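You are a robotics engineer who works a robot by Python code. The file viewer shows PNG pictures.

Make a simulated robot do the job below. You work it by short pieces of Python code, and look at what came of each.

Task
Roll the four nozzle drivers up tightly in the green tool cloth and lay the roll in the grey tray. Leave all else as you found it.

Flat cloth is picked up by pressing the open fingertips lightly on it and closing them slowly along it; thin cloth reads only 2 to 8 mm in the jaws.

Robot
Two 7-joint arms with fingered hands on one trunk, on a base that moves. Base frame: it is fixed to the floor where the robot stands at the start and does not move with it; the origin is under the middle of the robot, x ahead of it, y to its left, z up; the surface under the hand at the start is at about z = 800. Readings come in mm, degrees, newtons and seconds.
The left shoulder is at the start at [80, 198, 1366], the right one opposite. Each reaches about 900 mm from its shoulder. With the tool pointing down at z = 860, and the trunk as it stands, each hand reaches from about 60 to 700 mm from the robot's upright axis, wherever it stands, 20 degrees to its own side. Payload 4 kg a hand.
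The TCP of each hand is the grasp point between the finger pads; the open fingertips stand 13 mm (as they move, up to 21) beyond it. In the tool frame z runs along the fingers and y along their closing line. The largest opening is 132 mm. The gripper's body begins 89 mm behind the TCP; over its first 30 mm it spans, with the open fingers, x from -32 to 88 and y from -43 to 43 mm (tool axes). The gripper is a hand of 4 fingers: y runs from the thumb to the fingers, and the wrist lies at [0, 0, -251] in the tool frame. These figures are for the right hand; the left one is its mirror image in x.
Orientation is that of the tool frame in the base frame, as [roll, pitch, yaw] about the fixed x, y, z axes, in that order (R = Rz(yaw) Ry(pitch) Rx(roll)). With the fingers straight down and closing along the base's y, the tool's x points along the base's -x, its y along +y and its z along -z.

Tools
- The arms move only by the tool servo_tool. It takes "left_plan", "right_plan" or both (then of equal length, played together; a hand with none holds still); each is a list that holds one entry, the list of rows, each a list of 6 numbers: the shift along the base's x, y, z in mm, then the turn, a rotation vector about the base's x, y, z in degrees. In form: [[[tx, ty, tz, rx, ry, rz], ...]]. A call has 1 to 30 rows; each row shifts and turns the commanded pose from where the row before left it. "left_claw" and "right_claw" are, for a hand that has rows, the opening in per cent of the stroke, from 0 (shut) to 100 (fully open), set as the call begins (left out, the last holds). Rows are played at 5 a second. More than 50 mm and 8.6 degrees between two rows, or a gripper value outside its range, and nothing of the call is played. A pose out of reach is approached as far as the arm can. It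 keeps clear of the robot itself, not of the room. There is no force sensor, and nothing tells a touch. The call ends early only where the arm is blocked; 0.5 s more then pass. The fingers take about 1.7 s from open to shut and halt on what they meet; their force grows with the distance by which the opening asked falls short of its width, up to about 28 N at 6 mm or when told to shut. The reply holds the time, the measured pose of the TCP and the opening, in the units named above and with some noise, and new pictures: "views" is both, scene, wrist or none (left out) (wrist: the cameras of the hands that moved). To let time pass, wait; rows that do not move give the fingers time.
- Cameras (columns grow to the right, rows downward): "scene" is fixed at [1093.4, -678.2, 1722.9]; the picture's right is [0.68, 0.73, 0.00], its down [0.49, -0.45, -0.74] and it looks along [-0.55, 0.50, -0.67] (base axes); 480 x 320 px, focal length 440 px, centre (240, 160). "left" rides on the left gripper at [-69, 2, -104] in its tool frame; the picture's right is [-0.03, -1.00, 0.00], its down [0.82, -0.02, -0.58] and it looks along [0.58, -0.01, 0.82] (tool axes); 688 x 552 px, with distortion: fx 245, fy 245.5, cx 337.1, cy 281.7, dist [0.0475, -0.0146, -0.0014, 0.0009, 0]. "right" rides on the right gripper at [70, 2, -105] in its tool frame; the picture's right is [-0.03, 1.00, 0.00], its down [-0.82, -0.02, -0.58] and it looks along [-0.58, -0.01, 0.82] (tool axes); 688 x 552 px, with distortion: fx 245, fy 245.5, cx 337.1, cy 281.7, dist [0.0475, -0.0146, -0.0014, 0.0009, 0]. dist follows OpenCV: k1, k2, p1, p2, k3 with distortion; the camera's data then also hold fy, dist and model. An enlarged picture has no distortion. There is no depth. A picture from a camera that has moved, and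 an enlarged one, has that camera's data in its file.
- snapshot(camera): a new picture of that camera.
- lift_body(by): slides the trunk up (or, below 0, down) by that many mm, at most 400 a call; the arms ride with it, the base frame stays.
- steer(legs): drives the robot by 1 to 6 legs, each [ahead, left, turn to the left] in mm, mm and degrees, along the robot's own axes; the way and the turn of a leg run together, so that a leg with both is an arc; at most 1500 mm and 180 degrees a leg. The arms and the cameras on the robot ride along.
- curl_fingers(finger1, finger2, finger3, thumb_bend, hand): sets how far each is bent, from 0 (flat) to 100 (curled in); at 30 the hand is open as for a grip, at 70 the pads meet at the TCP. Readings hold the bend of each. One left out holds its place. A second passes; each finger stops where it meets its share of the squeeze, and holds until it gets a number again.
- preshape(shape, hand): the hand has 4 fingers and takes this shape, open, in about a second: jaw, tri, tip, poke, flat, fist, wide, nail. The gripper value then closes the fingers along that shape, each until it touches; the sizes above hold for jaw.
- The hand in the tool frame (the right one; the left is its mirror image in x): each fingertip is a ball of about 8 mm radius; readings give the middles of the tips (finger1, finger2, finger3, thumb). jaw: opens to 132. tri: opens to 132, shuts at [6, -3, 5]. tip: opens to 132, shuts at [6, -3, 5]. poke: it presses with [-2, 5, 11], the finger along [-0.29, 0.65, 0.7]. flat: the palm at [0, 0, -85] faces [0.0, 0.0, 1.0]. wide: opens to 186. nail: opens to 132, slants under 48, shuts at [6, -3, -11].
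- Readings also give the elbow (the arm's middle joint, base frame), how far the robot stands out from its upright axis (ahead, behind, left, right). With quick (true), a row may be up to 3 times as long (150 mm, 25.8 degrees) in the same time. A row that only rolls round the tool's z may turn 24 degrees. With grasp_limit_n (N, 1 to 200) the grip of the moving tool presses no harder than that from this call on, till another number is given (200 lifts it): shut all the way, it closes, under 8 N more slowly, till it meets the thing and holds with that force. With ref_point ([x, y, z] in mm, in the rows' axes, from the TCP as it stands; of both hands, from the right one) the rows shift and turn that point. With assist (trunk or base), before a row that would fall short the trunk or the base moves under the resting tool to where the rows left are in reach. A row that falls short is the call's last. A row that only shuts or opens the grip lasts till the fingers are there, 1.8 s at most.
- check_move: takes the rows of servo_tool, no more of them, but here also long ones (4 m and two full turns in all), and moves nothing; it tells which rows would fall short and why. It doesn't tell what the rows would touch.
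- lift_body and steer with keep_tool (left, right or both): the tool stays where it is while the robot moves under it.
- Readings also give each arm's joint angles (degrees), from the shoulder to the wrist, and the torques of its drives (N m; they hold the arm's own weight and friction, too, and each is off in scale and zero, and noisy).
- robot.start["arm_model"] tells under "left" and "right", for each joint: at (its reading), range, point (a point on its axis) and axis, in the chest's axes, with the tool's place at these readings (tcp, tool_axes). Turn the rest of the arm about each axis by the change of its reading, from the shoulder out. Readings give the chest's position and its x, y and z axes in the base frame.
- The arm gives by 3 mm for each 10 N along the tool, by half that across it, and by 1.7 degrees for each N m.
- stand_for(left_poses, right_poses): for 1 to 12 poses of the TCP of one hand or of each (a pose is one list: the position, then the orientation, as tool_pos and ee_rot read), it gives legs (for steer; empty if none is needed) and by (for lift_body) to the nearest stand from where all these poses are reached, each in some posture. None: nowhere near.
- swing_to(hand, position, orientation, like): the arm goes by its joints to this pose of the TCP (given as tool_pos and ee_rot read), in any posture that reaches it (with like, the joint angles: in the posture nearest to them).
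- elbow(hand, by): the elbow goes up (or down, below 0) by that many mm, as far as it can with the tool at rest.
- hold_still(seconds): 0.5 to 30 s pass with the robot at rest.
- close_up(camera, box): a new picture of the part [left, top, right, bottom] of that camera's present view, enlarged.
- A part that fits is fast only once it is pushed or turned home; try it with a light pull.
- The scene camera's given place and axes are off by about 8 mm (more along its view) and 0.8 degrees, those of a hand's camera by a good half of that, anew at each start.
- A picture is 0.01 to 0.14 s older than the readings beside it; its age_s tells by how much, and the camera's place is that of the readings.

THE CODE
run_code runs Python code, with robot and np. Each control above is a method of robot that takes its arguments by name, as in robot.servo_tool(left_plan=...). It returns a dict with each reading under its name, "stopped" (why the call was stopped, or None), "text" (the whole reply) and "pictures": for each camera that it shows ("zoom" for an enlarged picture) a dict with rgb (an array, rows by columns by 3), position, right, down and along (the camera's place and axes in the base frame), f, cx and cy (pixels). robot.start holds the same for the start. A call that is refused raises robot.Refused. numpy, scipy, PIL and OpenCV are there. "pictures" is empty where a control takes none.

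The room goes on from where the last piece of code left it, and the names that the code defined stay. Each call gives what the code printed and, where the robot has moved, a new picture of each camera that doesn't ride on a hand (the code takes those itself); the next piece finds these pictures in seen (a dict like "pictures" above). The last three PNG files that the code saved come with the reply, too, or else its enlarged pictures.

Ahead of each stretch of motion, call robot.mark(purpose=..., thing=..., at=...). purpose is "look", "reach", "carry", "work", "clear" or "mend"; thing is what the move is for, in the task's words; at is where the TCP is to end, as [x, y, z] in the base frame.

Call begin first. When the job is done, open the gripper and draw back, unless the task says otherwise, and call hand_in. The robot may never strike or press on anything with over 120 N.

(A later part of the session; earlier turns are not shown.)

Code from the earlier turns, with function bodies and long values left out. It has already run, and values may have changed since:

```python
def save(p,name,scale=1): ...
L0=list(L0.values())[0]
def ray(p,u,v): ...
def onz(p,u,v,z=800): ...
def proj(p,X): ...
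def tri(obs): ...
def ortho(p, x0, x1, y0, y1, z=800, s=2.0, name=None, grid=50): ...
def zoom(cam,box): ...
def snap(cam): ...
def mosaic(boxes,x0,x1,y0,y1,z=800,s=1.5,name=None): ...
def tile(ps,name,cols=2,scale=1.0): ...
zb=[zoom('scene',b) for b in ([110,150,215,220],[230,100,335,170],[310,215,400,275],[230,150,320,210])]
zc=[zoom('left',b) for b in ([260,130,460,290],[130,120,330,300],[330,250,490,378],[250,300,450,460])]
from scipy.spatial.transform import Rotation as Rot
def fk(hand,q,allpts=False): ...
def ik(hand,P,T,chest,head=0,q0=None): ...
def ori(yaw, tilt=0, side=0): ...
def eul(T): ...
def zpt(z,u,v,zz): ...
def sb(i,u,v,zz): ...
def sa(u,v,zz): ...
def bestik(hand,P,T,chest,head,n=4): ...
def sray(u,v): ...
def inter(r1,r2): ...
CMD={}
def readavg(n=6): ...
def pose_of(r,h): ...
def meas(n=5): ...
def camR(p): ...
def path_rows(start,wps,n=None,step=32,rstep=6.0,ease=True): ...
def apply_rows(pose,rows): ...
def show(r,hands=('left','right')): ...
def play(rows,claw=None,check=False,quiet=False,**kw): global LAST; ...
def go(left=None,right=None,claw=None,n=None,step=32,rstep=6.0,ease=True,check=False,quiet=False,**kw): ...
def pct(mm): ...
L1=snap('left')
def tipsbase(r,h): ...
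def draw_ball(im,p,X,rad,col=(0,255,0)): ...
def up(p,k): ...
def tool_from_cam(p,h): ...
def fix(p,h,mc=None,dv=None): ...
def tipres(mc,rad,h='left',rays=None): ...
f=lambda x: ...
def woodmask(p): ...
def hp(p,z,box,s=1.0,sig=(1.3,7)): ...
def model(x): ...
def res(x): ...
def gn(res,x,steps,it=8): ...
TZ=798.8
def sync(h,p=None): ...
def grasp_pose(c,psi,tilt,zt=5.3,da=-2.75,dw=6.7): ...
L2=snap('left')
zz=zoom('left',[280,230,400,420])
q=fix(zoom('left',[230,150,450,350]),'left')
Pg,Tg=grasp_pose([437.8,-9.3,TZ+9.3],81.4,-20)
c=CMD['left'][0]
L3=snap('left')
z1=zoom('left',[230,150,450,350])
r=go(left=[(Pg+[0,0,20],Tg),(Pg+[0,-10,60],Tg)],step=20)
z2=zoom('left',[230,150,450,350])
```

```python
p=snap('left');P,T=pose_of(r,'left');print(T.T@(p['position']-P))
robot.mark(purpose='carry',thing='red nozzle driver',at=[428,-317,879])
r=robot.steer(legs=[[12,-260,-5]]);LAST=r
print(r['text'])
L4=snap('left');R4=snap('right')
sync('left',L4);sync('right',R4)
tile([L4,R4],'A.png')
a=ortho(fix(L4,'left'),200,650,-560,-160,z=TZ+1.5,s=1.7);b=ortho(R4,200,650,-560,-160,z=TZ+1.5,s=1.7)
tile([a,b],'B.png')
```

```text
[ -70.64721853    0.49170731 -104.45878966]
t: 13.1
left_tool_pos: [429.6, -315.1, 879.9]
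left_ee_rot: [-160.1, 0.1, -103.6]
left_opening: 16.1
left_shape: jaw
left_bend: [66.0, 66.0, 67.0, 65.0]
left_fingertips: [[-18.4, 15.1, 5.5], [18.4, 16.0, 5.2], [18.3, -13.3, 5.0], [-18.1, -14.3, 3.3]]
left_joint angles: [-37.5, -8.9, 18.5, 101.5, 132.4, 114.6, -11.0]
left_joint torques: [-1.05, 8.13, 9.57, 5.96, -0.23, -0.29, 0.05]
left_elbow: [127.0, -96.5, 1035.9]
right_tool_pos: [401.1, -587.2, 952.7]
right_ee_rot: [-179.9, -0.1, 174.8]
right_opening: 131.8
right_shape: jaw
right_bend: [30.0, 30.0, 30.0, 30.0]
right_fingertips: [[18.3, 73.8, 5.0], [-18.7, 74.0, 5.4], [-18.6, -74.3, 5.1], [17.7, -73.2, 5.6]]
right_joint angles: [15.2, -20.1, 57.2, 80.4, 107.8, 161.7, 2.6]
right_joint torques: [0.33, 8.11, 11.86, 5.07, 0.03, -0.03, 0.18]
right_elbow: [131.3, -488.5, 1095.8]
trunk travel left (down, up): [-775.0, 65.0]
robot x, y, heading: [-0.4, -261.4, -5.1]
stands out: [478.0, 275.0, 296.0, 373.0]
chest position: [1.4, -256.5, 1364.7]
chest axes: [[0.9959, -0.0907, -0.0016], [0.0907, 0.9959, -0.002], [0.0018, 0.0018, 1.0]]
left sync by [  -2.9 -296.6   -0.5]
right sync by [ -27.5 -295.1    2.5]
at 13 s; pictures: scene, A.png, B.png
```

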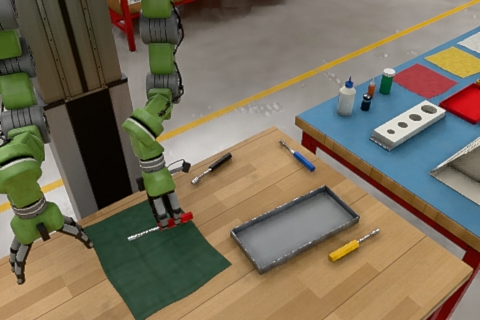

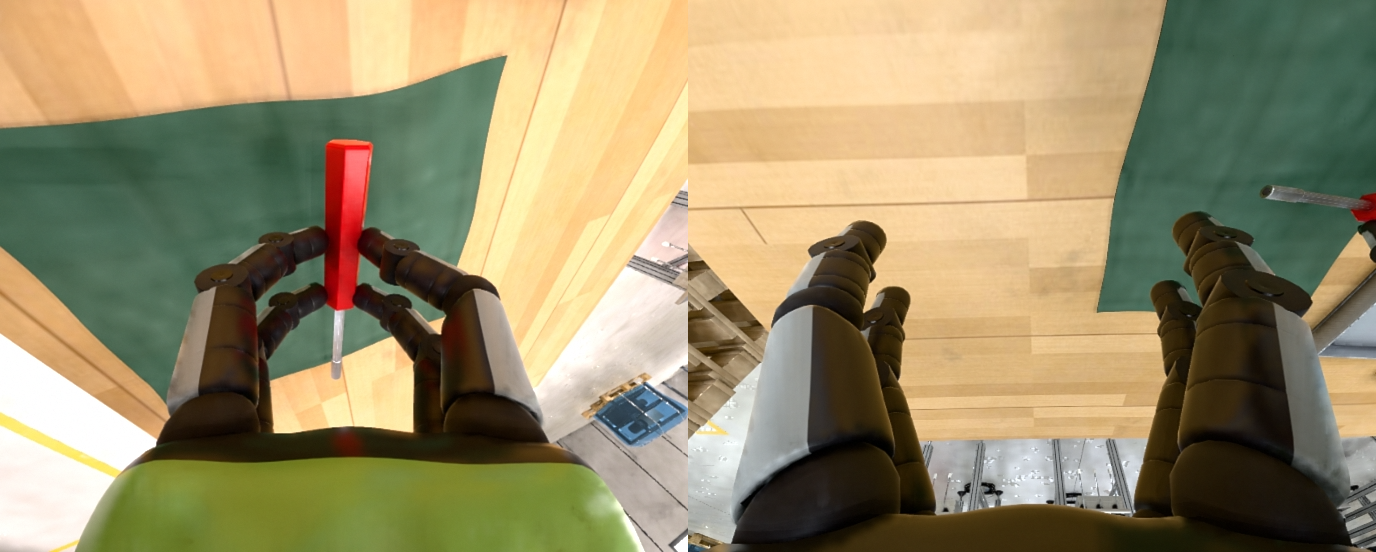

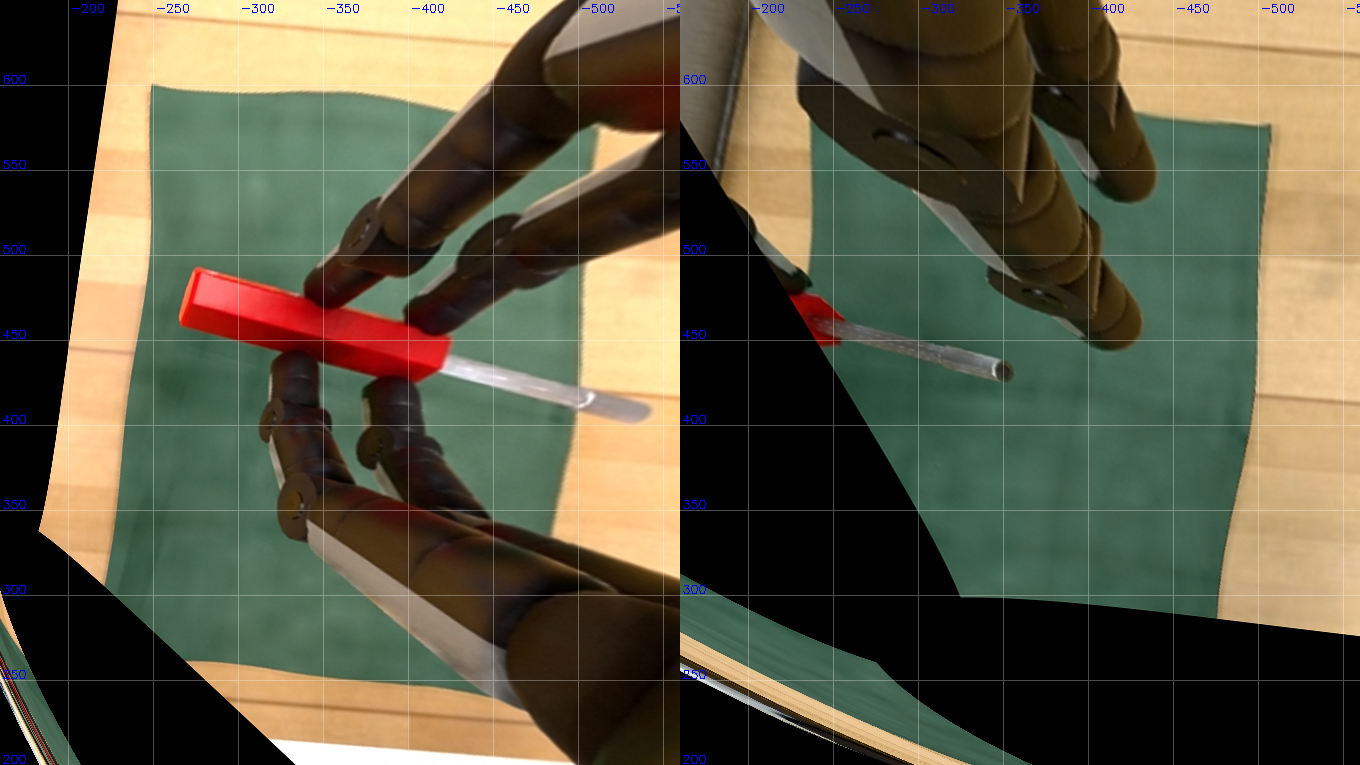

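```python
TZ=799.2
CO=np.array([252,-345,TZ]);CH=-6.0
eu=np.array([np.cos(np.radians(CH)),np.sin(np.radians(CH)),0]);ev=np.array([-eu[1],eu[0],0]);ez=np.array([0,0,1.])
def C(u,v,w=0): return CO+u*eu+v*ev+w*ez
def toC(X): X=np.array(X)-CO;return np.stack([X@eu,X@ev,X@ez],-1)
PSI=90+CH
Pz,Tz=tool_from_cam(z1,'left');print(Pz)
qq=fix(z1,'left');e1=onz(qq,338,438,TZ+18.6);e2=onz(qq,381,432,TZ+18.6);e3=onz(qq,357,5,TZ+18.6);e4=onz(qq,414,5,TZ+18.6)
end=(e1+e2)/2-[0,0,9.3];d=(e3+e4)/2-(e1+e2)/2;d/=np.linalg.norm(d)
hold=Tz.T@(end+28*d-Pz);print(hold,Tz.T@d)
def place_pose(c,hold,psi,tilt):
    T=ori(psi,tilt);return np.array(c)-T@hold,T
Pp,Tp=place_pose(C(160,31,2+9.3+1.5),hold,PSI,-20);print(Pp)
robot.mark(purpose='carry',thing='red nozzle driver',at=[float(v) for v in Pp])
r=go(left=[(Pp+[0,0,22],Tp),(Pp+[0,0,5],Tp),(Pp,Tp)],step=14)
p=snap('left');print(tool_from_cam(p,'left')[0]-Pp)
zs=zoom('scene',[110,190,215,260]);zr=zoom('right',[540,150,688,270]);tile([zoom('left',[230,150,450,350]),zr,zs],'A.png')
```

```text
[433.88096095  -8.81796428 818.91793685]
[-1.48915291  0.02968004 11.06367295] [-0.99999595 -0.00142216  0.0024654 ]
[ 410.47269422 -331.98275025  822.406603  ]
left pos [ 408.4 -337.4  822.4] err [-2.1 -5.4 -0. ] rot err [ 0.4  0.1 -0.1] open 16.5 
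  tips [[-18.4, 15.1, 5.5], [18.4, 16.0, 5.2], [18.3, -13.3, 5.0], [-18.1, -14.3, 3.3]] 
  q [-43.7, -6.2, 12.1, 95.3, 133.4, 104.7, 8.8] elbow [122.3, -96.8, 1035.8]
t 14.8 stopped None chest [2.0, -260.9, 1366.2] base [-0.3, -261.6, -5.1]
[-1.71089735 -2.63424165  0.68386089]
at 15 s; pictures: scene, A.png
```

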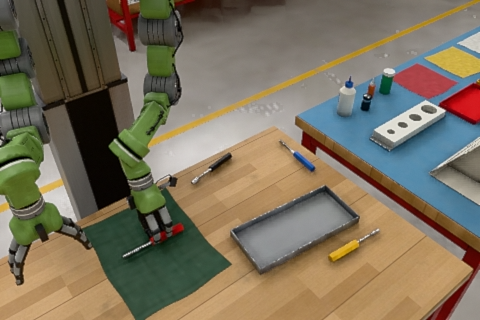

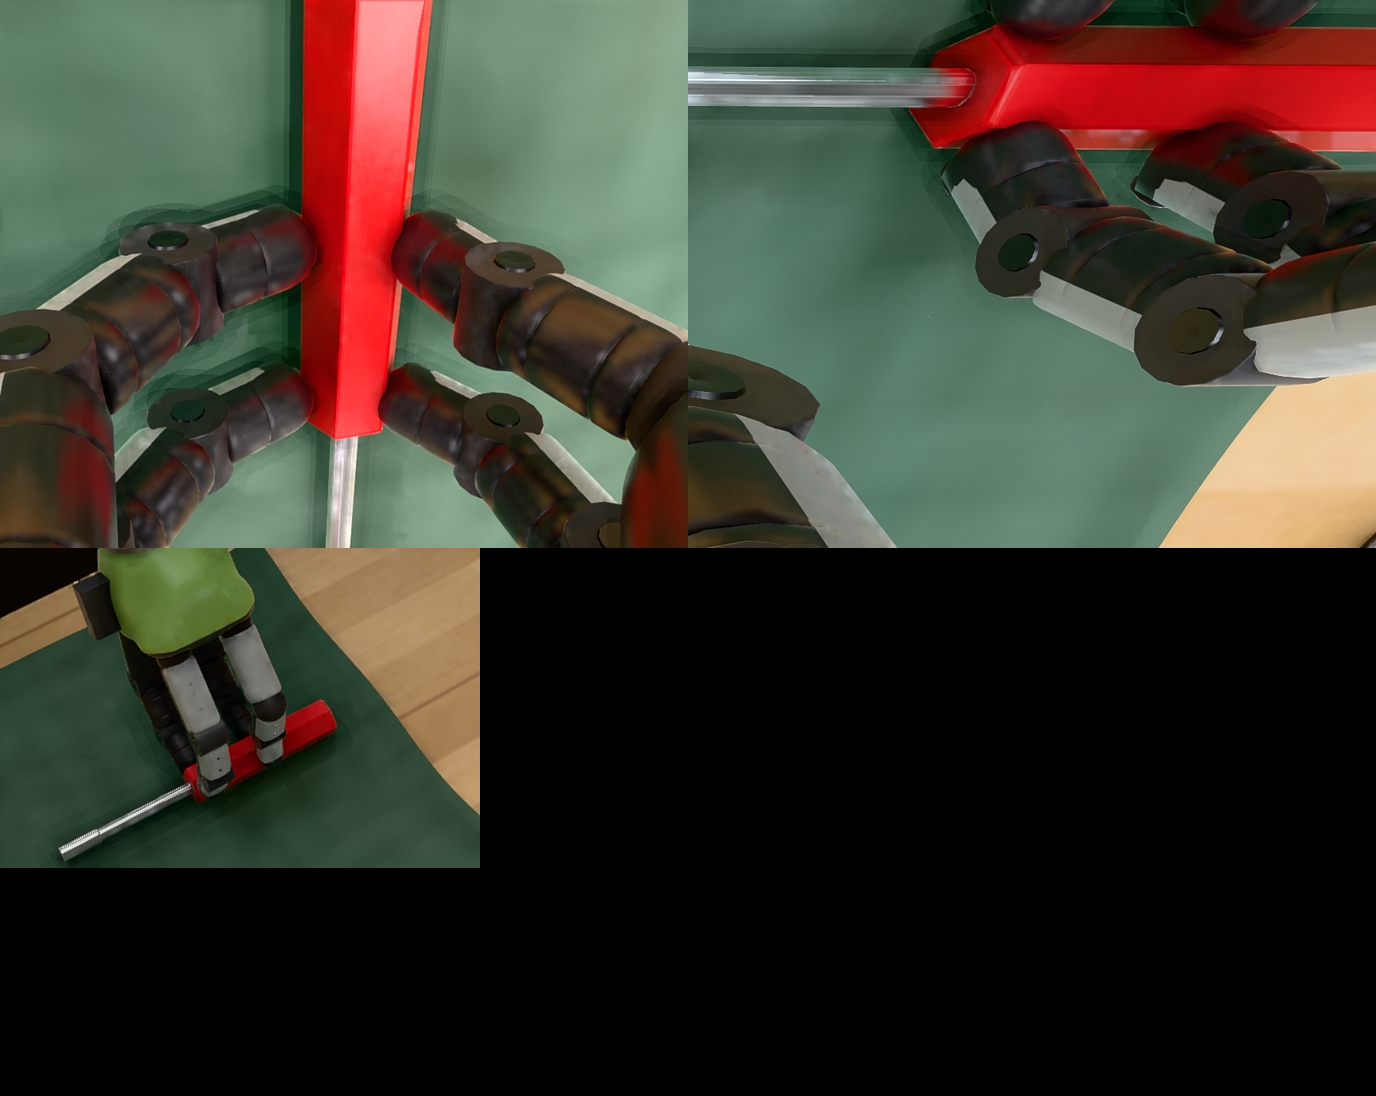

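```python
sync('left',p)
robot.mark(purpose='clear',thing='red nozzle driver',at=[float(v) for v in CMD['left'][0]+[0,0,45]])
c,T=CMD['left']
r=play({'left':[[0,0,0,0,0,0],[0,0,1.5,0,0,0],[-0.5,0,6,0,0,0],[-0.5,2,15,0,0,0],[0,6,22,0,0,0]]},claw={'left':pct(33)})
L5=snap('left')
ortho(fix(L5,'left'),330,490,-480,-230,z=TZ+11.3,s=4,name='A.png',grid=25)
q=fix(zc[1],'left');print('blue top',[np.round(onz(q,u-688,v,TZ+18.6),1) for u,v in ((921,45),(960,50),(984,334))],'shaft',np.round(onz(q,998-688,455,TZ+9.3),1),np.round(onz(q,991-688,340,TZ+9.3),1))
a=ortho(fix(L0,'left'),320,530,120,240,z=TZ+9.3,s=4,grid=25);b=ortho(fix(L0,'left'),250,350,-160,50,z=TZ+9.3,s=4,grid=25)
tile([a,b],'B.png')
a=ortho(fix(L1,'left'),700,830,-100,140,z=TZ+9.3,s=3,grid=25);b=ortho(zb[2],700,830,-100,140,z=TZ+9.3,s=3,grid=25)
tile([a,b],'C.png')
```

```text
left sync by [-1.8 -3.5  0.5]
left pos [ 408.3 -328.2  869.3] err [ 0.6 -0.7  1.9] rot err [-0.2 -0.1 -0.1] open 34.6 
  tips [[-18.8, 23.8, 4.5], [18.7, 24.0, 4.8], [17.9, -24.8, 5.6], [-18.5, -24.3, 4.8]] 
  q [-42.8, -9.0, 17.7, 100.7, 128.2, 115.6, 0.6] elbow [119.4, -97.4, 1040.1]
t 17.1 stopped None chest [1.7, -260.6, 1366.1] base [-0.3, -261.6, -5.1]
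blue top [array([508.6, 172.1, 817.8]), array([507.6, 161.1, 817.8]), array([418.5, 177.3, 817.8])] shaft [360.6 190.3 808.5] [412.  180.1 808.5]
at 17 s; pictures: scene, A.png, B.png, C.png
```

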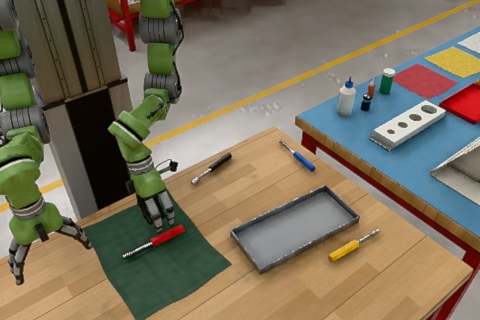

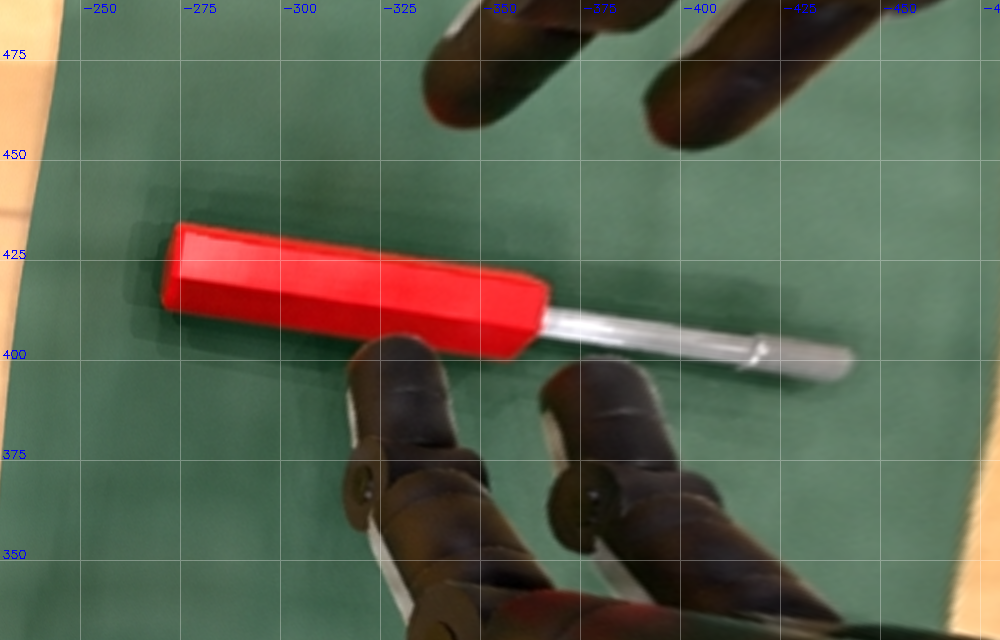

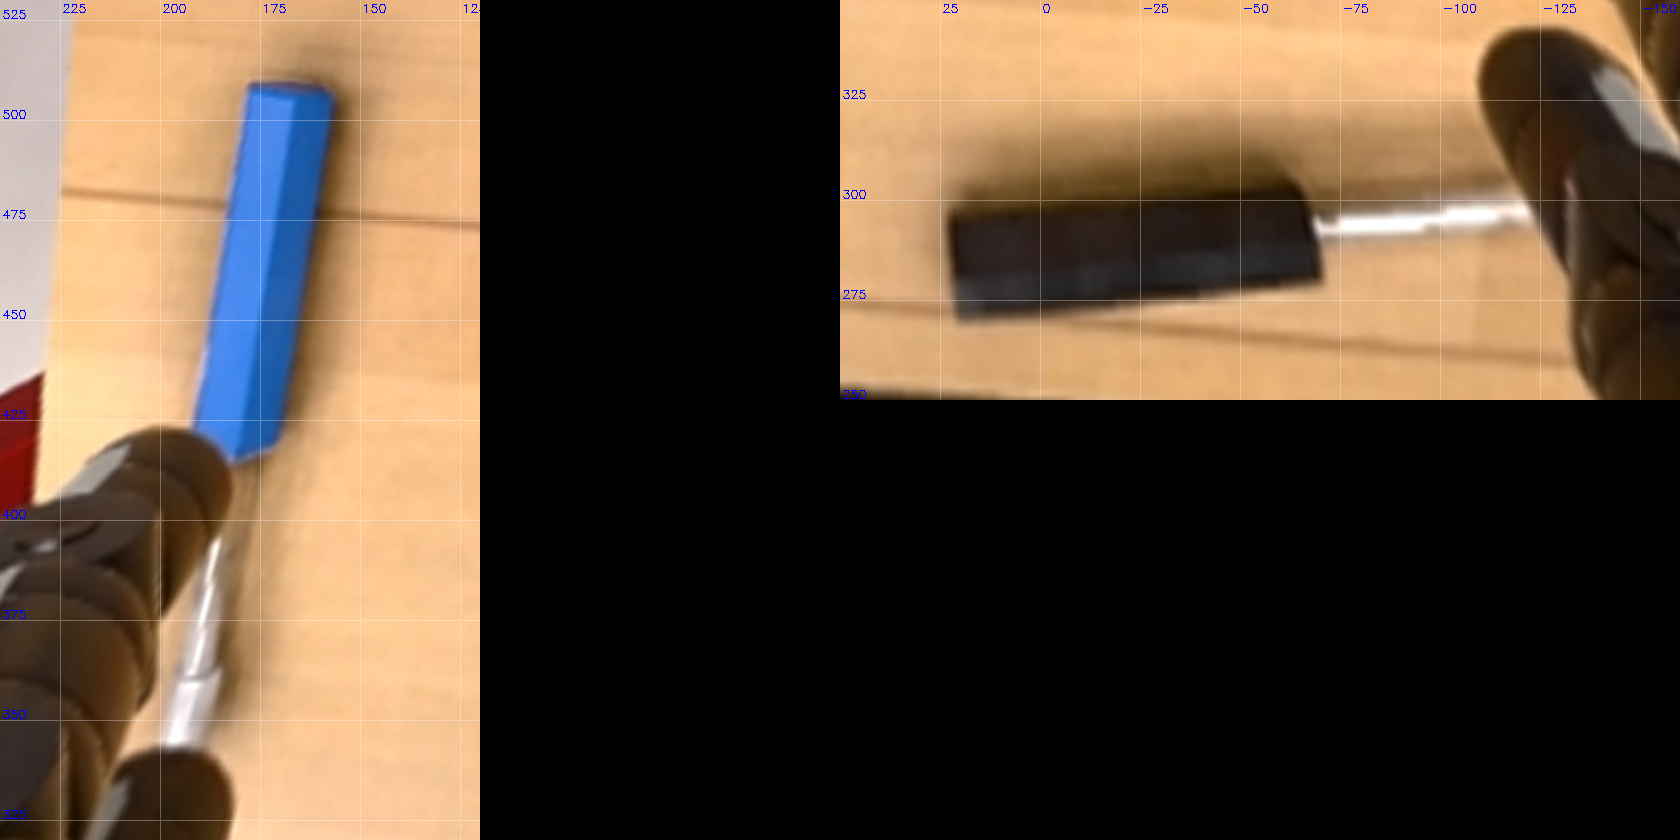

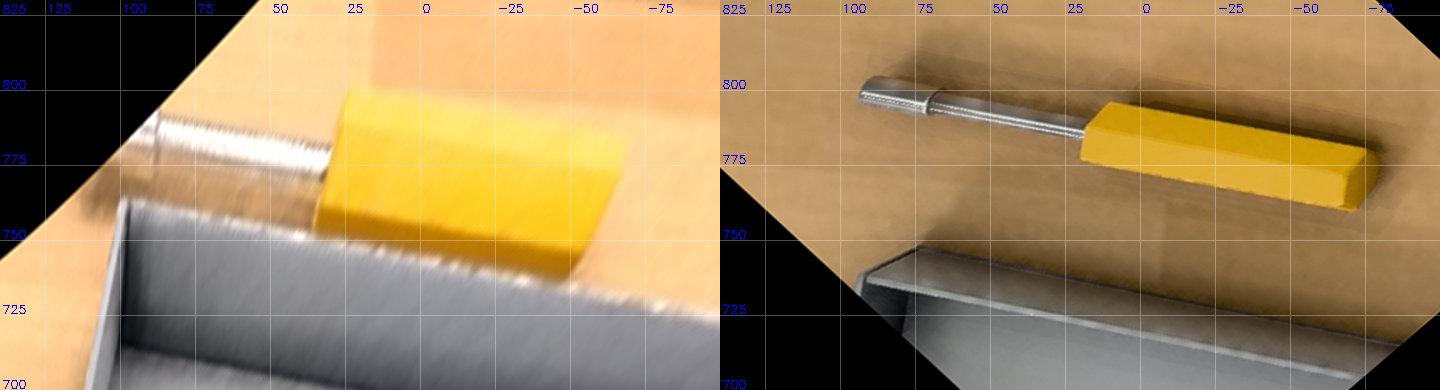

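```python
Py,Ty=grasp_pose([767,4,TZ+9.3],79.2,-22)
go(left=[(Py+[-20,0,50],Ty),(Py,Ty)],check=True)
Pg,Tg=grasp_pose([448.5,176.4,TZ+9.3],170,-20)
wp=[(np.array([425,-100,895.]),ori(123,-20)),(Pg+[-5,-45,62],ori(165,-20)),(Pg+[-1,-8,36],Tg)]
go(left=wp,check=True,step=40,rstep=7)
```

```text
left hand would fall short: row 18, 19, 20, 21 (row 18: joint 5 at its end (1 is at the shoulder); short by 4.0 mm and 0.0 degrees; the last pose is in reach with the trunk moved by -150.0 mm; with assist the robot looks for a place from which the rows are in reach)
left fingertips at the last pose, as now bent (base frame): [[746.0, 28.0, 806.0], [739.0, -8.0, 806.0], [784.0, -16.0, 825.0], [790.0, 19.0, 824.0]]
every row is in reach
left fingertips at the last pose, as now bent (base frame): [[426.0, 148.0, 843.0], [461.0, 141.0, 843.0], [469.0, 187.0, 860.0], [433.0, 192.0, 859.0]]
at 17 s; pictures: scene
```

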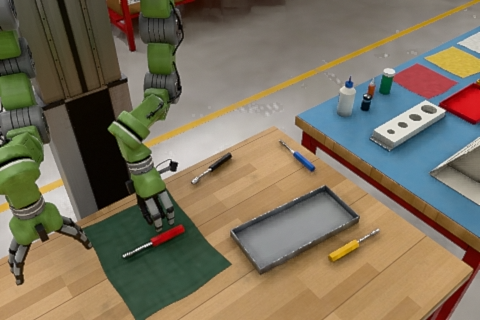

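```python
robot.mark(purpose='reach',thing='blue nozzle driver',at=[float(v) for v in Pg])
r=go(left=wp,step=40,rstep=7)
L6=snap('left');zb6=zoom('left',[250,100,440,400])
a=ortho(fix(L6,'left'),330,530,120,240,z=TZ+9.3,s=3,grid=25);tile([zb6,a],'A.png',scale=1.2)
print(tool_from_cam(L6,'left')[0]-CMD['left'][0])
```

```text
left pos [447.4 165.9 854.3] err [ 0.7  2.  -1.9] rot err [-0.1 -0.2  0.2] open 34.6 
  tips [[-18.8, 23.8, 4.5], [18.7, 24.0, 4.8], [17.9, -24.8, 5.6], [-18.5, -24.3, 4.8]] 
  q [29.7, -3.6, 16.4, 93.2, 125.4, 115.3, 14.6] elbow [157.0, -45.0, 1042.9]
t 21.1 stopped None chest [2.5, -260.2, 1366.8] base [-0.3, -261.6, -5.1]
[ 0.26617646  1.32697805 -2.12047661]
at 21 s; pictures: scene, A.png
```

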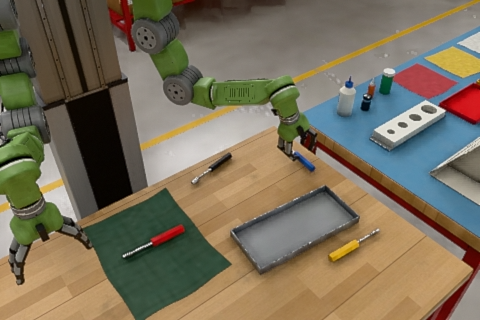

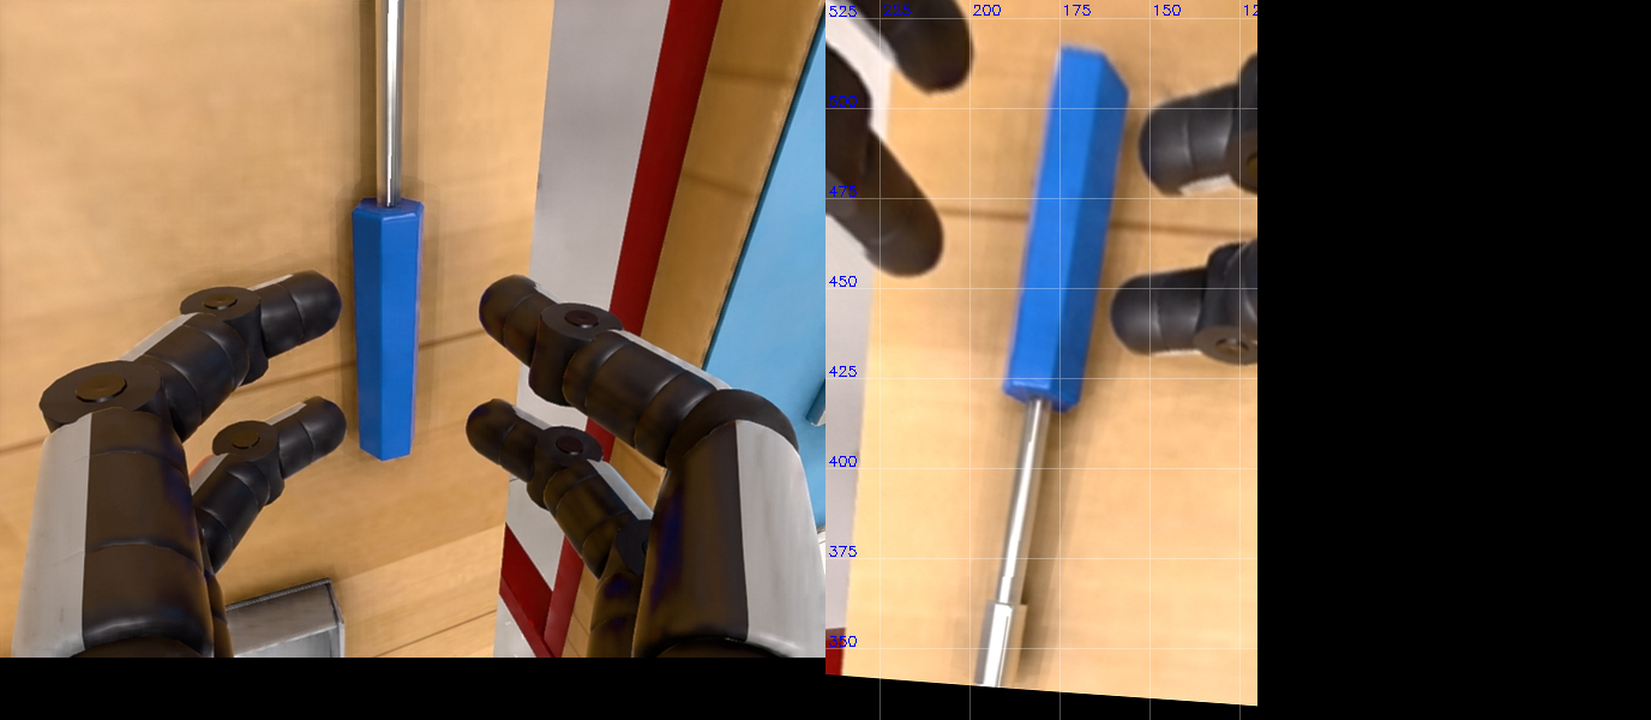

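```python
def handle_from_top(q,near,far,z,k=1.0):
    a=np.mean([onz(q,u/k,v/k,z) for u,v in near],0);b=np.mean([onz(q,u/k,v/k,z) for u,v in far],0)
    d=b-a;print('ends',np.round(a,1),np.round(b,1),'len',round(np.linalg.norm(d),1),'head',round(np.degrees(np.arctan2(d[1],d[0])),1));return a,b
a,b=handle_from_top(fix(zb6,'left'),[(382,217),(414,216)],[(381,460),(409,456)],TZ+18.6,1.2)
d=(b-a)/np.linalg.norm(b-a);g=(a+b)/2-d*15;g[2]=TZ+9.3
sync('left',L6)
Pg,Tg=grasp_pose(g,180+np.degrees(np.arctan2(d[1],d[0])),-20,dw=6.9);print(Pg)
robot.mark(purpose='reach',thing='blue nozzle driver',at=[float(v) for v in Pg])
r=go(left=[(Pg+[0,-2.5,13],Tg),(Pg,Tg)],step=12)
zc1=zoom('left',[230,150,450,350]);print(tool_from_cam(zc1,'left')[0]-Pg);save(zc1,'A.png')
```

```text
ends [419.9 180.2 817.8] [507.6 166.6 817.8] len 88.8 head -8.8
left sync by [ 0.4  1.5 -2. ]
[448.22621077 171.20554945 820.38037089]
left pos [447.4 171.1 821.5] err [-0.8 -0.1  1.1] rot err [ 0.3 -0.2 -0.2] open 34.6 
  tips [[-18.8, 23.8, 4.5], [18.7, 24.0, 4.8], [17.9, -24.8, 5.6], [-18.5, -24.3, 4.8]] 
  q [30.1, -1.6, 12.6, 89.3, 129.1, 107.4, 20.6] elbow [154.2, -41.8, 1039.7]
t 22.6 stopped None chest [2.6, -260.1, 1366.8] base [-0.3, -261.6, -5.1]
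[0.66334375 1.74317426 1.03864455]
at 23 s; pictures: scene, A.png
```

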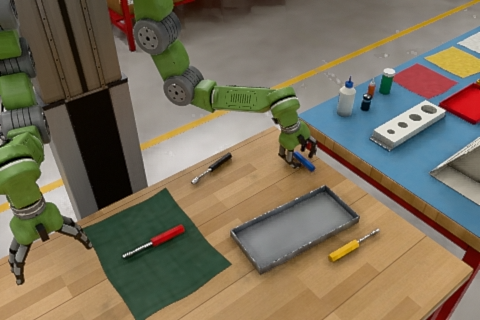

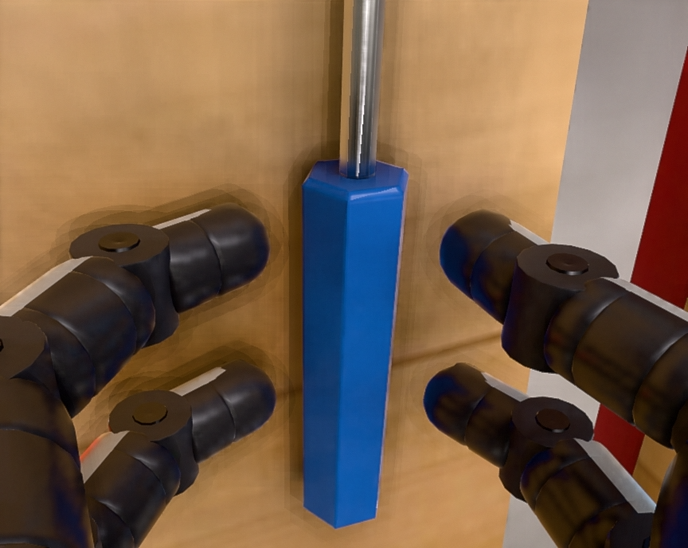

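```python
r=play({'left':[[0]*6]},claw={'left':0},grasp_limit_n=12)
z1=zoom('left',[230,150,450,350]);Pz,Tz=tool_from_cam(z1,'left')
holdB=Tz.T@(g-Pz);print(holdB)
RC=np.array([409.7,-363.6,TZ]);RH=-8.0
ru=np.array([np.cos(np.radians(RH)),np.sin(np.radians(RH)),0]);rv=np.array([-ru[1],ru[0],0])
def RW(u,v,w=0): return RC+u*ru+v*rv+w*ez
Pp,Tp=place_pose(RW(-16.5,-33,2+10.2+2),holdB,90+RH,-27);print(Pp)
robot.mark(purpose='carry',thing='blue nozzle driver',at=[float(v) for v in Pp])
c,T=CMD['left']
wp=[(c+[0,-2,25],T),(c+[-5,-50,70],ori(163,-20)),(np.array([410,-130,900.]),ori(120,-23)),(Pp+[-3,55,62],ori(86,-27)),(Pp+[-3,2,28],Tp)]
r=go(left=wp,step=40,rstep=7)
L7=snap('left');z2=zoom('left',[230,100,450,380]);tile([z1,z2],'A.png')
```

```text
left pos [447.6 171.  822.8] err [-0.6 -0.2  2.4] rot err [ 0.3 -0.2 -0.2] open 14.2 
  tips [[-17.8, 12.2, 3.8], [18.0, 12.9, 4.5], [18.3, -11.8, 3.8], [-17.9, -13.5, 4.2]] 
  q [30.1, -1.7, 12.7, 89.4, 129.0, 107.6, 20.5] elbow [155.5, -43.0, 1040.0]
t 24.1 stopped None chest [2.1, -260.6, 1366.8] base [-0.3, -261.7, -5.1]
[ 0.24153306  1.62525902 14.77576111]
[ 383.59273002 -393.01126564  827.3031517 ]
left pos [ 379.6 -390.4  855.4] err [-1.   0.6  0.1] rot err [-0.  -0.  -0.2] open 12.9 
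  tips [[-17.8, 13.6, 5.5], [17.5, 12.5, 5.3], [18.1, -11.2, 3.9], [-18.4, -11.7, 4.0]] 
  q [-56.0, -7.0, 16.3, 95.3, 125.1, 106.1, 17.1] elbow [115.8, -107.0, 1041.8]
t 29.2 stopped None chest [2.0, -261.1, 1364.7] base [-0.3, -261.7, -5.1]
at 29 s; pictures: scene, A.png
```

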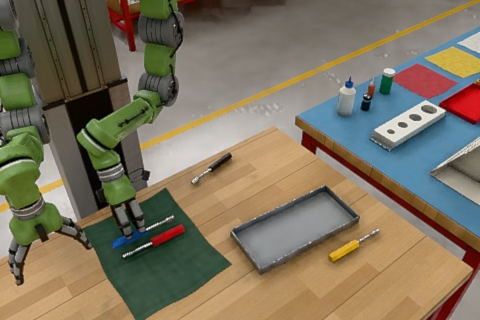

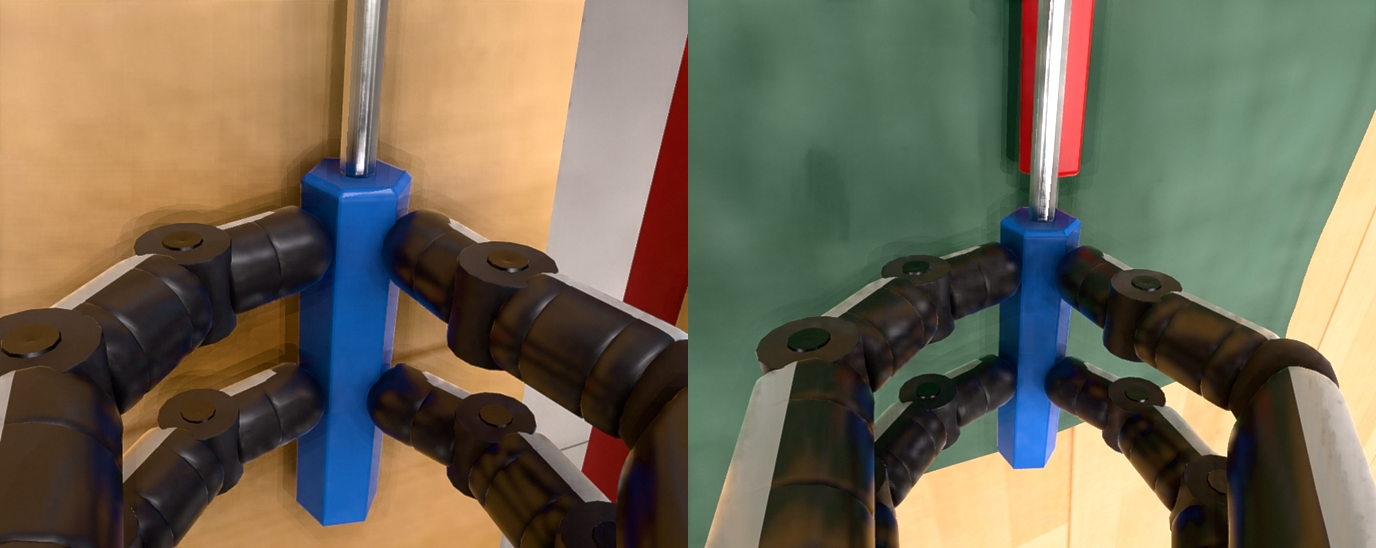

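```python
holdB=np.array([0.2,0.6,15.2])
sync('left',L7)
Pp,Tp=place_pose(RW(-16.5,-33,2+10.1+1),holdB,90+RH,-10);print(Pp)
robot.mark(purpose='carry',thing='blue nozzle driver',at=[float(v) for v in Pp])
r=go(left=[(Pp+[-2,0,12],Tp),(Pp,Tp)],step=10,rstep=5)
z2=zoom('left',[230,40,450,380]);zr=zoom('right',[480,110,688,276]);zs=zoom('scene',[110,200,200,260]);tile([z2,zr,zs],'A.png')
print(tool_from_cam(z2,'left')[0]-Pp)
```

```text
left sync by [-1.   1.   1.3]
[ 386.76706803 -393.49933098  827.37326675]
left pos [ 387.9 -396.4  831.1] err [ 1.1 -2.9  3.7] rot err [-0.3 -0.7 -0.2] open 0.0 
  tips [[-17.6, 4.5, 3.8], [18.5, 8.5, 5.4], [18.1, -4.0, 4.4], [-17.8, -8.4, 5.4]] 
  q [-47.2, 2.3, 16.3, 83.6, 134.3, 115.7, 4.7] elbow [156.0, -147.0, 1049.5]
t 31.1 stopped None chest [0.9, -259.8, 1365.0] base [-0.4, -261.6, -5.1]
[ 2.73777325 -1.83997947  4.29497059]
at 31 s; pictures: scene, A.png
```

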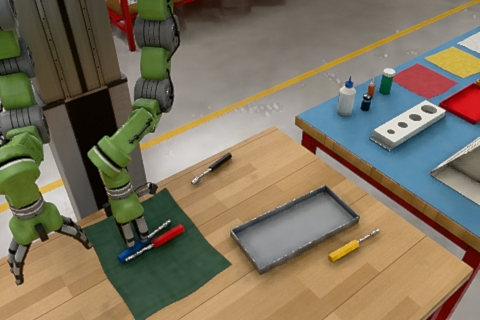

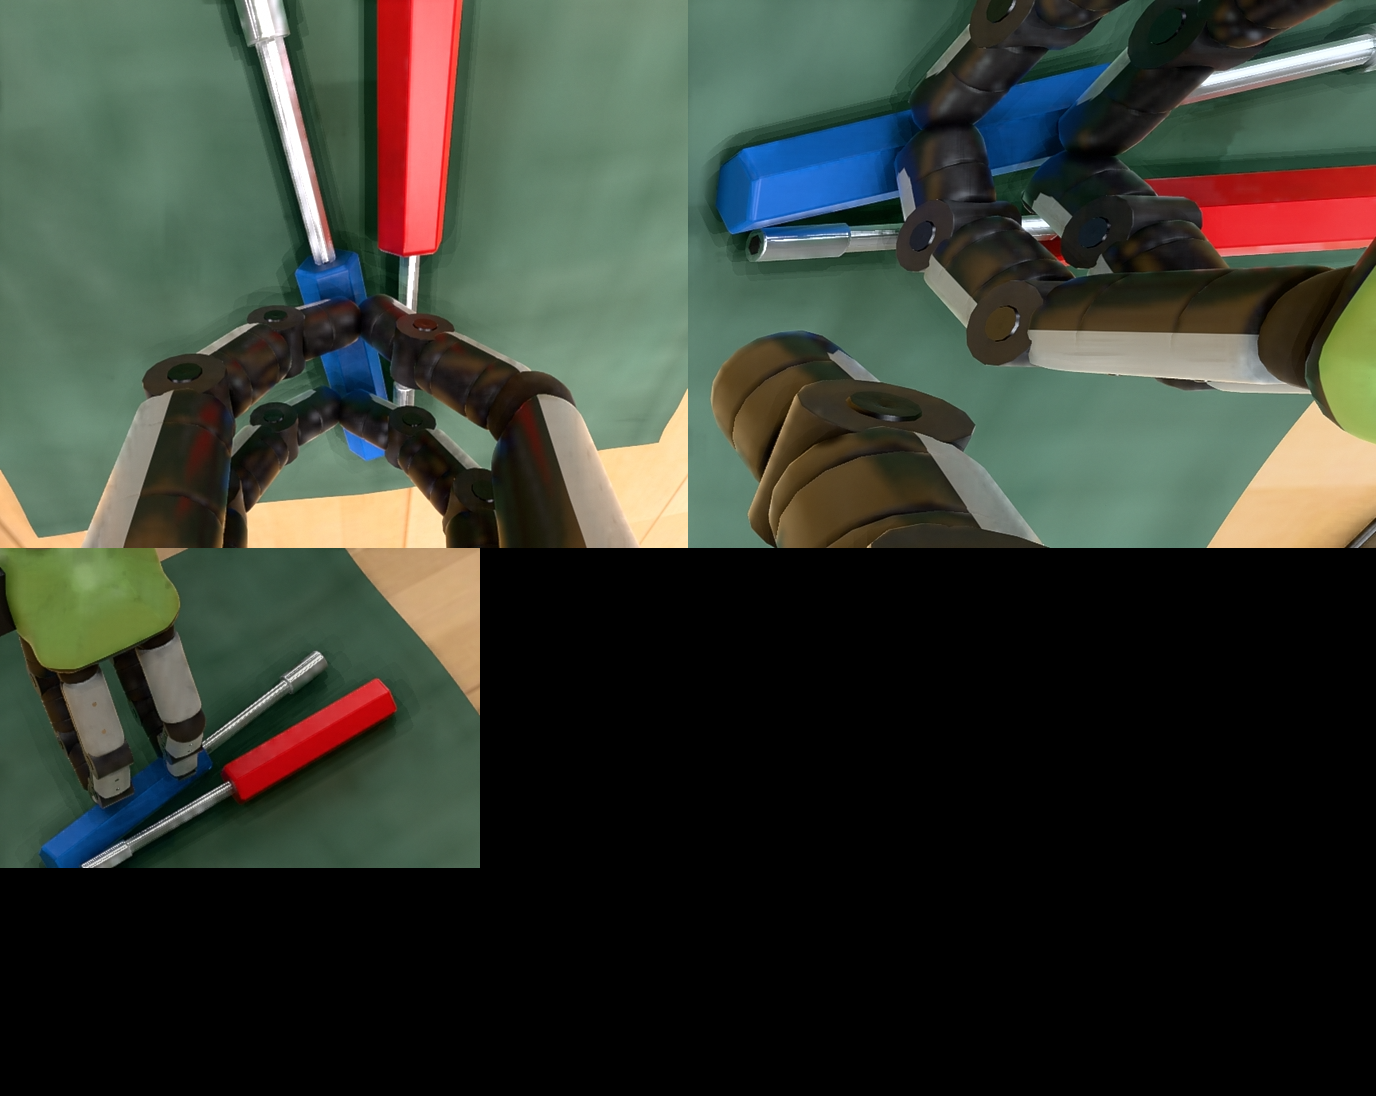

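```python
c,T=CMD['left']
robot.mark(purpose='clear',thing='blue nozzle driver',at=[float(v) for v in c+[0,45,62]])
r=go(left=[(c+[0,0,14],T),(c+[0,12,40],ori(83,-12)),(c+[-4,45,62],ori(84,-15))],step=18)
L8=snap('left');R8=snap('right')
a=ortho(fix(L8,'left'),330,470,-490,-230,z=TZ+11.3,s=4,grid=25);b=ortho(R8,330,470,-490,-230,z=TZ+11.3,s=4,grid=25);tile([a,b],'A.png',cols=1)
```

```text
left pos [ 383.3 -349.3  889. ] err [ 0.5 -0.8 -0.4] rot err [-0.1 -0.3 -0.1] open 0.0 
  tips [[-17.6, 4.5, 3.8], [18.3, 7.1, 4.5], [17.1, -2.3, 3.7], [-18.0, -6.3, 4.3]] 
  q [-45.9, -9.2, 25.0, 96.9, 124.0, 126.9, -3.3] elbow [134.4, -113.2, 1045.3]
t 33.3 stopped None chest [2.9, -259.9, 1364.5] base [-0.3, -261.6, -5.1]
at 33 s; pictures: scene, A.png
```

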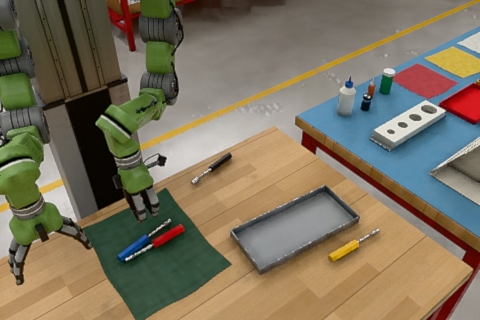

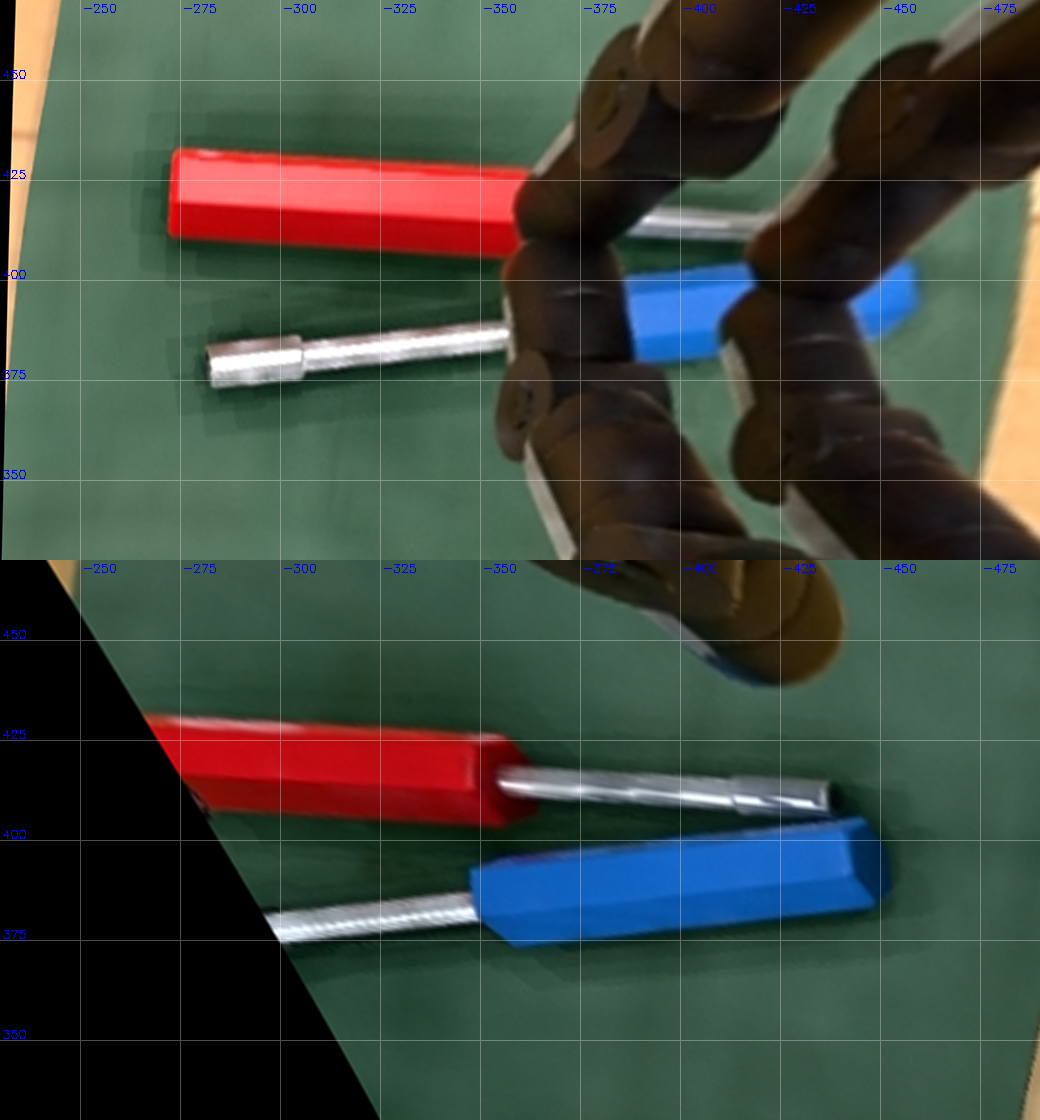

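```python
Pg,Tg=grasp_pose([290,-37,TZ+9.3],95.3,-20)
wp=[(np.array([335,-190,895.]),ori(89,-18)),(Pg+[0,-35,55],ori(94,-20)),(Pg+[-6,-1,34],Tg)]
go(left=wp+[(Pg,Tg)],check=True,step=40)
ch=np.array(LAST['chest position'])
q,e=ik('left',Pg,Tg,ch,-5.1,np.array(LAST['left_joint angles']));print(q,e)
P,T,pts=fk('left',q,True);Rb=Rot.from_euler('z',-5.1,degrees=True).as_matrix();print(np.round(pts@Rb.T+ch))
```

```text
left hand would fall short: row 11, 12, 13 (row 11: the arm would meet the robot's body; short by 26.0 mm and 1.0 degrees; no clear posture reaches the last pose from here; it does with the base 100.0 mm ahead and 0.0 to the left; it does with the tool turned by [9.0, 11.0, 4.0] degrees about the base axes; with assist the robot looks for a place from which the rows are in reach)
left fingertips at the last pose, as now bent (base frame): [[282.0, -21.0, 815.0], [283.0, -57.0, 813.0], [292.0, -56.0, 818.0], [293.0, -20.0, 818.0]]
[ 18.41106479 -48.78154278  11.33352539 126.25151893 159.42764119
  81.82419511 -32.01159225] 0.001012146236607033
[[  98.  -69. 1465.]
 [  98.  -69. 1365.]
 [ -25.  -98. 1254.]
 [ -96. -115. 1098.]
 [  -2.  -93. 1060.]
 [ 200.  -45. 1056.]
 [ 224.  -43.  991.]]
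at 33 s; pictures: scene
```

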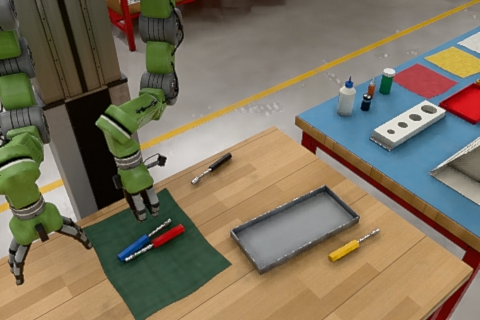

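```python
Pg,Tg=grasp_pose([290,-37,TZ+9.3],95.3,0,da=0,dw=-1.0)
wp=[(np.array([335,-190,890.]),ori(89,-8)),(Pg+[2,-35,55],ori(94,-1)),(Pg+[0,-1,34],Tg)]
go(left=wp+[(Pg,Tg)],check=True,step=40)
def chk2(poses,sp=60):
    L=[(C(u,sp,w),ori(PSI,t)) for u,w,t in poses];Rr=[(C(u,-sp,w),ori(PSI,t)) for u,w,t in poses]
    return go(left=L,right=Rr,check=True,n=30)
chk2([(22,60,0),(22,14,0),(60,90,0),(150,50,10),(135,25,-25),(160,30,45)])
```

```text
left hand would fall short: row 11, 12, 13 (row 11: the arm would meet the robot's body; short by 21.0 mm and 1.0 degrees; the last pose is in reach with the trunk moved by 50.0 mm; with assist the robot looks for a place from which the rows are in reach)
left fingertips at the last pose, as now bent (base frame): [[285.0, -21.0, 809.0], [286.0, -57.0, 808.0], [296.0, -56.0, 809.0], [296.0, -20.0, 808.0]]
left hand would fall short: row 30 (row 30: the arm is stretched; short by 3.0 mm and 3.0 degrees; the last pose is in reach with the trunk moved by -50.0 mm; with assist the robot looks for a place from which the rows are in reach)
left fingertips at the last pose, as now bent (base frame): [[415.0, -285.0, 830.0], [408.0, -320.0, 831.0], [416.0, -321.0, 825.0], [422.0, -286.0, 821.0]]
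right fingertips at the last pose, as now bent (base frame): [[346.0, -434.0, 877.0], [350.0, -399.0, 877.0], [454.0, -409.0, 772.0], [450.0, -445.0, 772.0]]
at 33 s; pictures: scene
```

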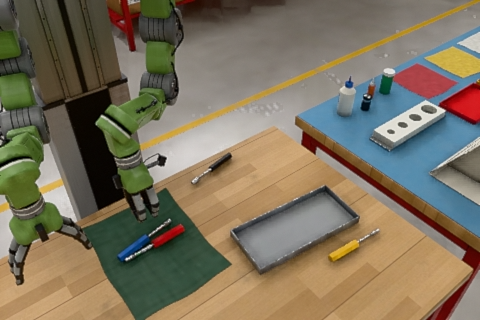

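```python
sync('left',L8);sync('right',R8)
Pk,Tk=grasp_pose([290,-37,TZ+9.3],95.3,-20,dw=5.5)
Py,Ty=grasp_pose([767,4,TZ+9.3],79.2,-22,dw=5.9)
wl=[(np.array([520,-170,920.]),ori(82,-19)),(Py+[-55,-5,75],Ty)]
wr=[(np.array([365,-440,935.]),ori(35,-8)),(np.array([315,-220,900.]),ori(78,-16)),(Pk+[-2,-40,55],ori(93,-20)),(Pk+[-6,-1,34],Tk)]
go(left=wl,right=wr+[(Pk,Tk)],check=True,step=40,rstep=7)
go(left=wl,right=wr,check=True,step=40,rstep=7)
for h,(P,T) in (('right',(Pk,Tk)),('left',wl[-1])):
    q,e=ik(h,P,T,ch,-5.1,np.array(LAST[h+'_joint angles']));print(q.round(),e)
    P,T,pts=fk(h,q,True);print(np.round(pts@Rb.T+ch))
```

```text
left sync by [ 0.9 -0.1 -0.3]
right sync by [-0.4 -2.1 -1.7]
right hand would fall short: row 17, 18, 19, 20, 21 (row 17: the arm would meet the other arm; short by 8.0 mm and 1.0 degrees; the last pose is in reach with the trunk moved by -200.0 mm; with assist the robot looks for a place from which the rows are in reach)
left fingertips at the last pose, as now bent (base frame): [[708.0, 17.0, 890.0], [699.0, -18.0, 888.0], [708.0, -20.0, 892.0], [719.0, 15.0, 893.0]]
right fingertips at the last pose, as now bent (base frame): [[218.0, -60.0, 790.0], [215.0, -25.0, 790.0], [354.0, -12.0, 840.0], [357.0, -48.0, 840.0]]
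right hand would fall short: row 17, 18, 19, 20, 21 (row 17: the arm would meet the other arm; short by 5.0 mm and 1.0 degrees; the last pose is in reach with the trunk moved by -200.0 mm; with assist the robot looks for a place from which the rows are in reach)
left fingertips at the last pose, as now bent (base frame): [[709.0, 17.0, 890.0], [700.0, -18.0, 888.0], [708.0, -20.0, 892.0], [719.0, 15.0, 893.0]]
right fingertips at the last pose, as now bent (base frame): [[212.0, -61.0, 824.0], [209.0, -25.0, 824.0], [347.0, -13.0, 874.0], [351.0, -49.0, 874.0]]
[-77.   5.  27.  61. 130. 103.  35.] 0.0003846302681654615
[[  63. -463. 1465.]
 [  63. -463. 1365.]
 [  67. -450. 1198.]
 [ 105. -337. 1074.]
 [ 136. -242. 1043.]
 [ 200.  -45. 1055.]
 [ 224.  -43.  989.]]
[ 15.  29.  10.  60. 159.  95. -49.] 0.0004611764420121466
[[  98.  -69. 1465.]
 [  98.  -69. 1365.]
 [ 179.  -56. 1219.]
 [ 312.  -33. 1112.]
 [ 413.  -17. 1093.]
 [ 615.   17. 1127.]
 [ 641.   13. 1063.]]
at 33 s; pictures: scene
```

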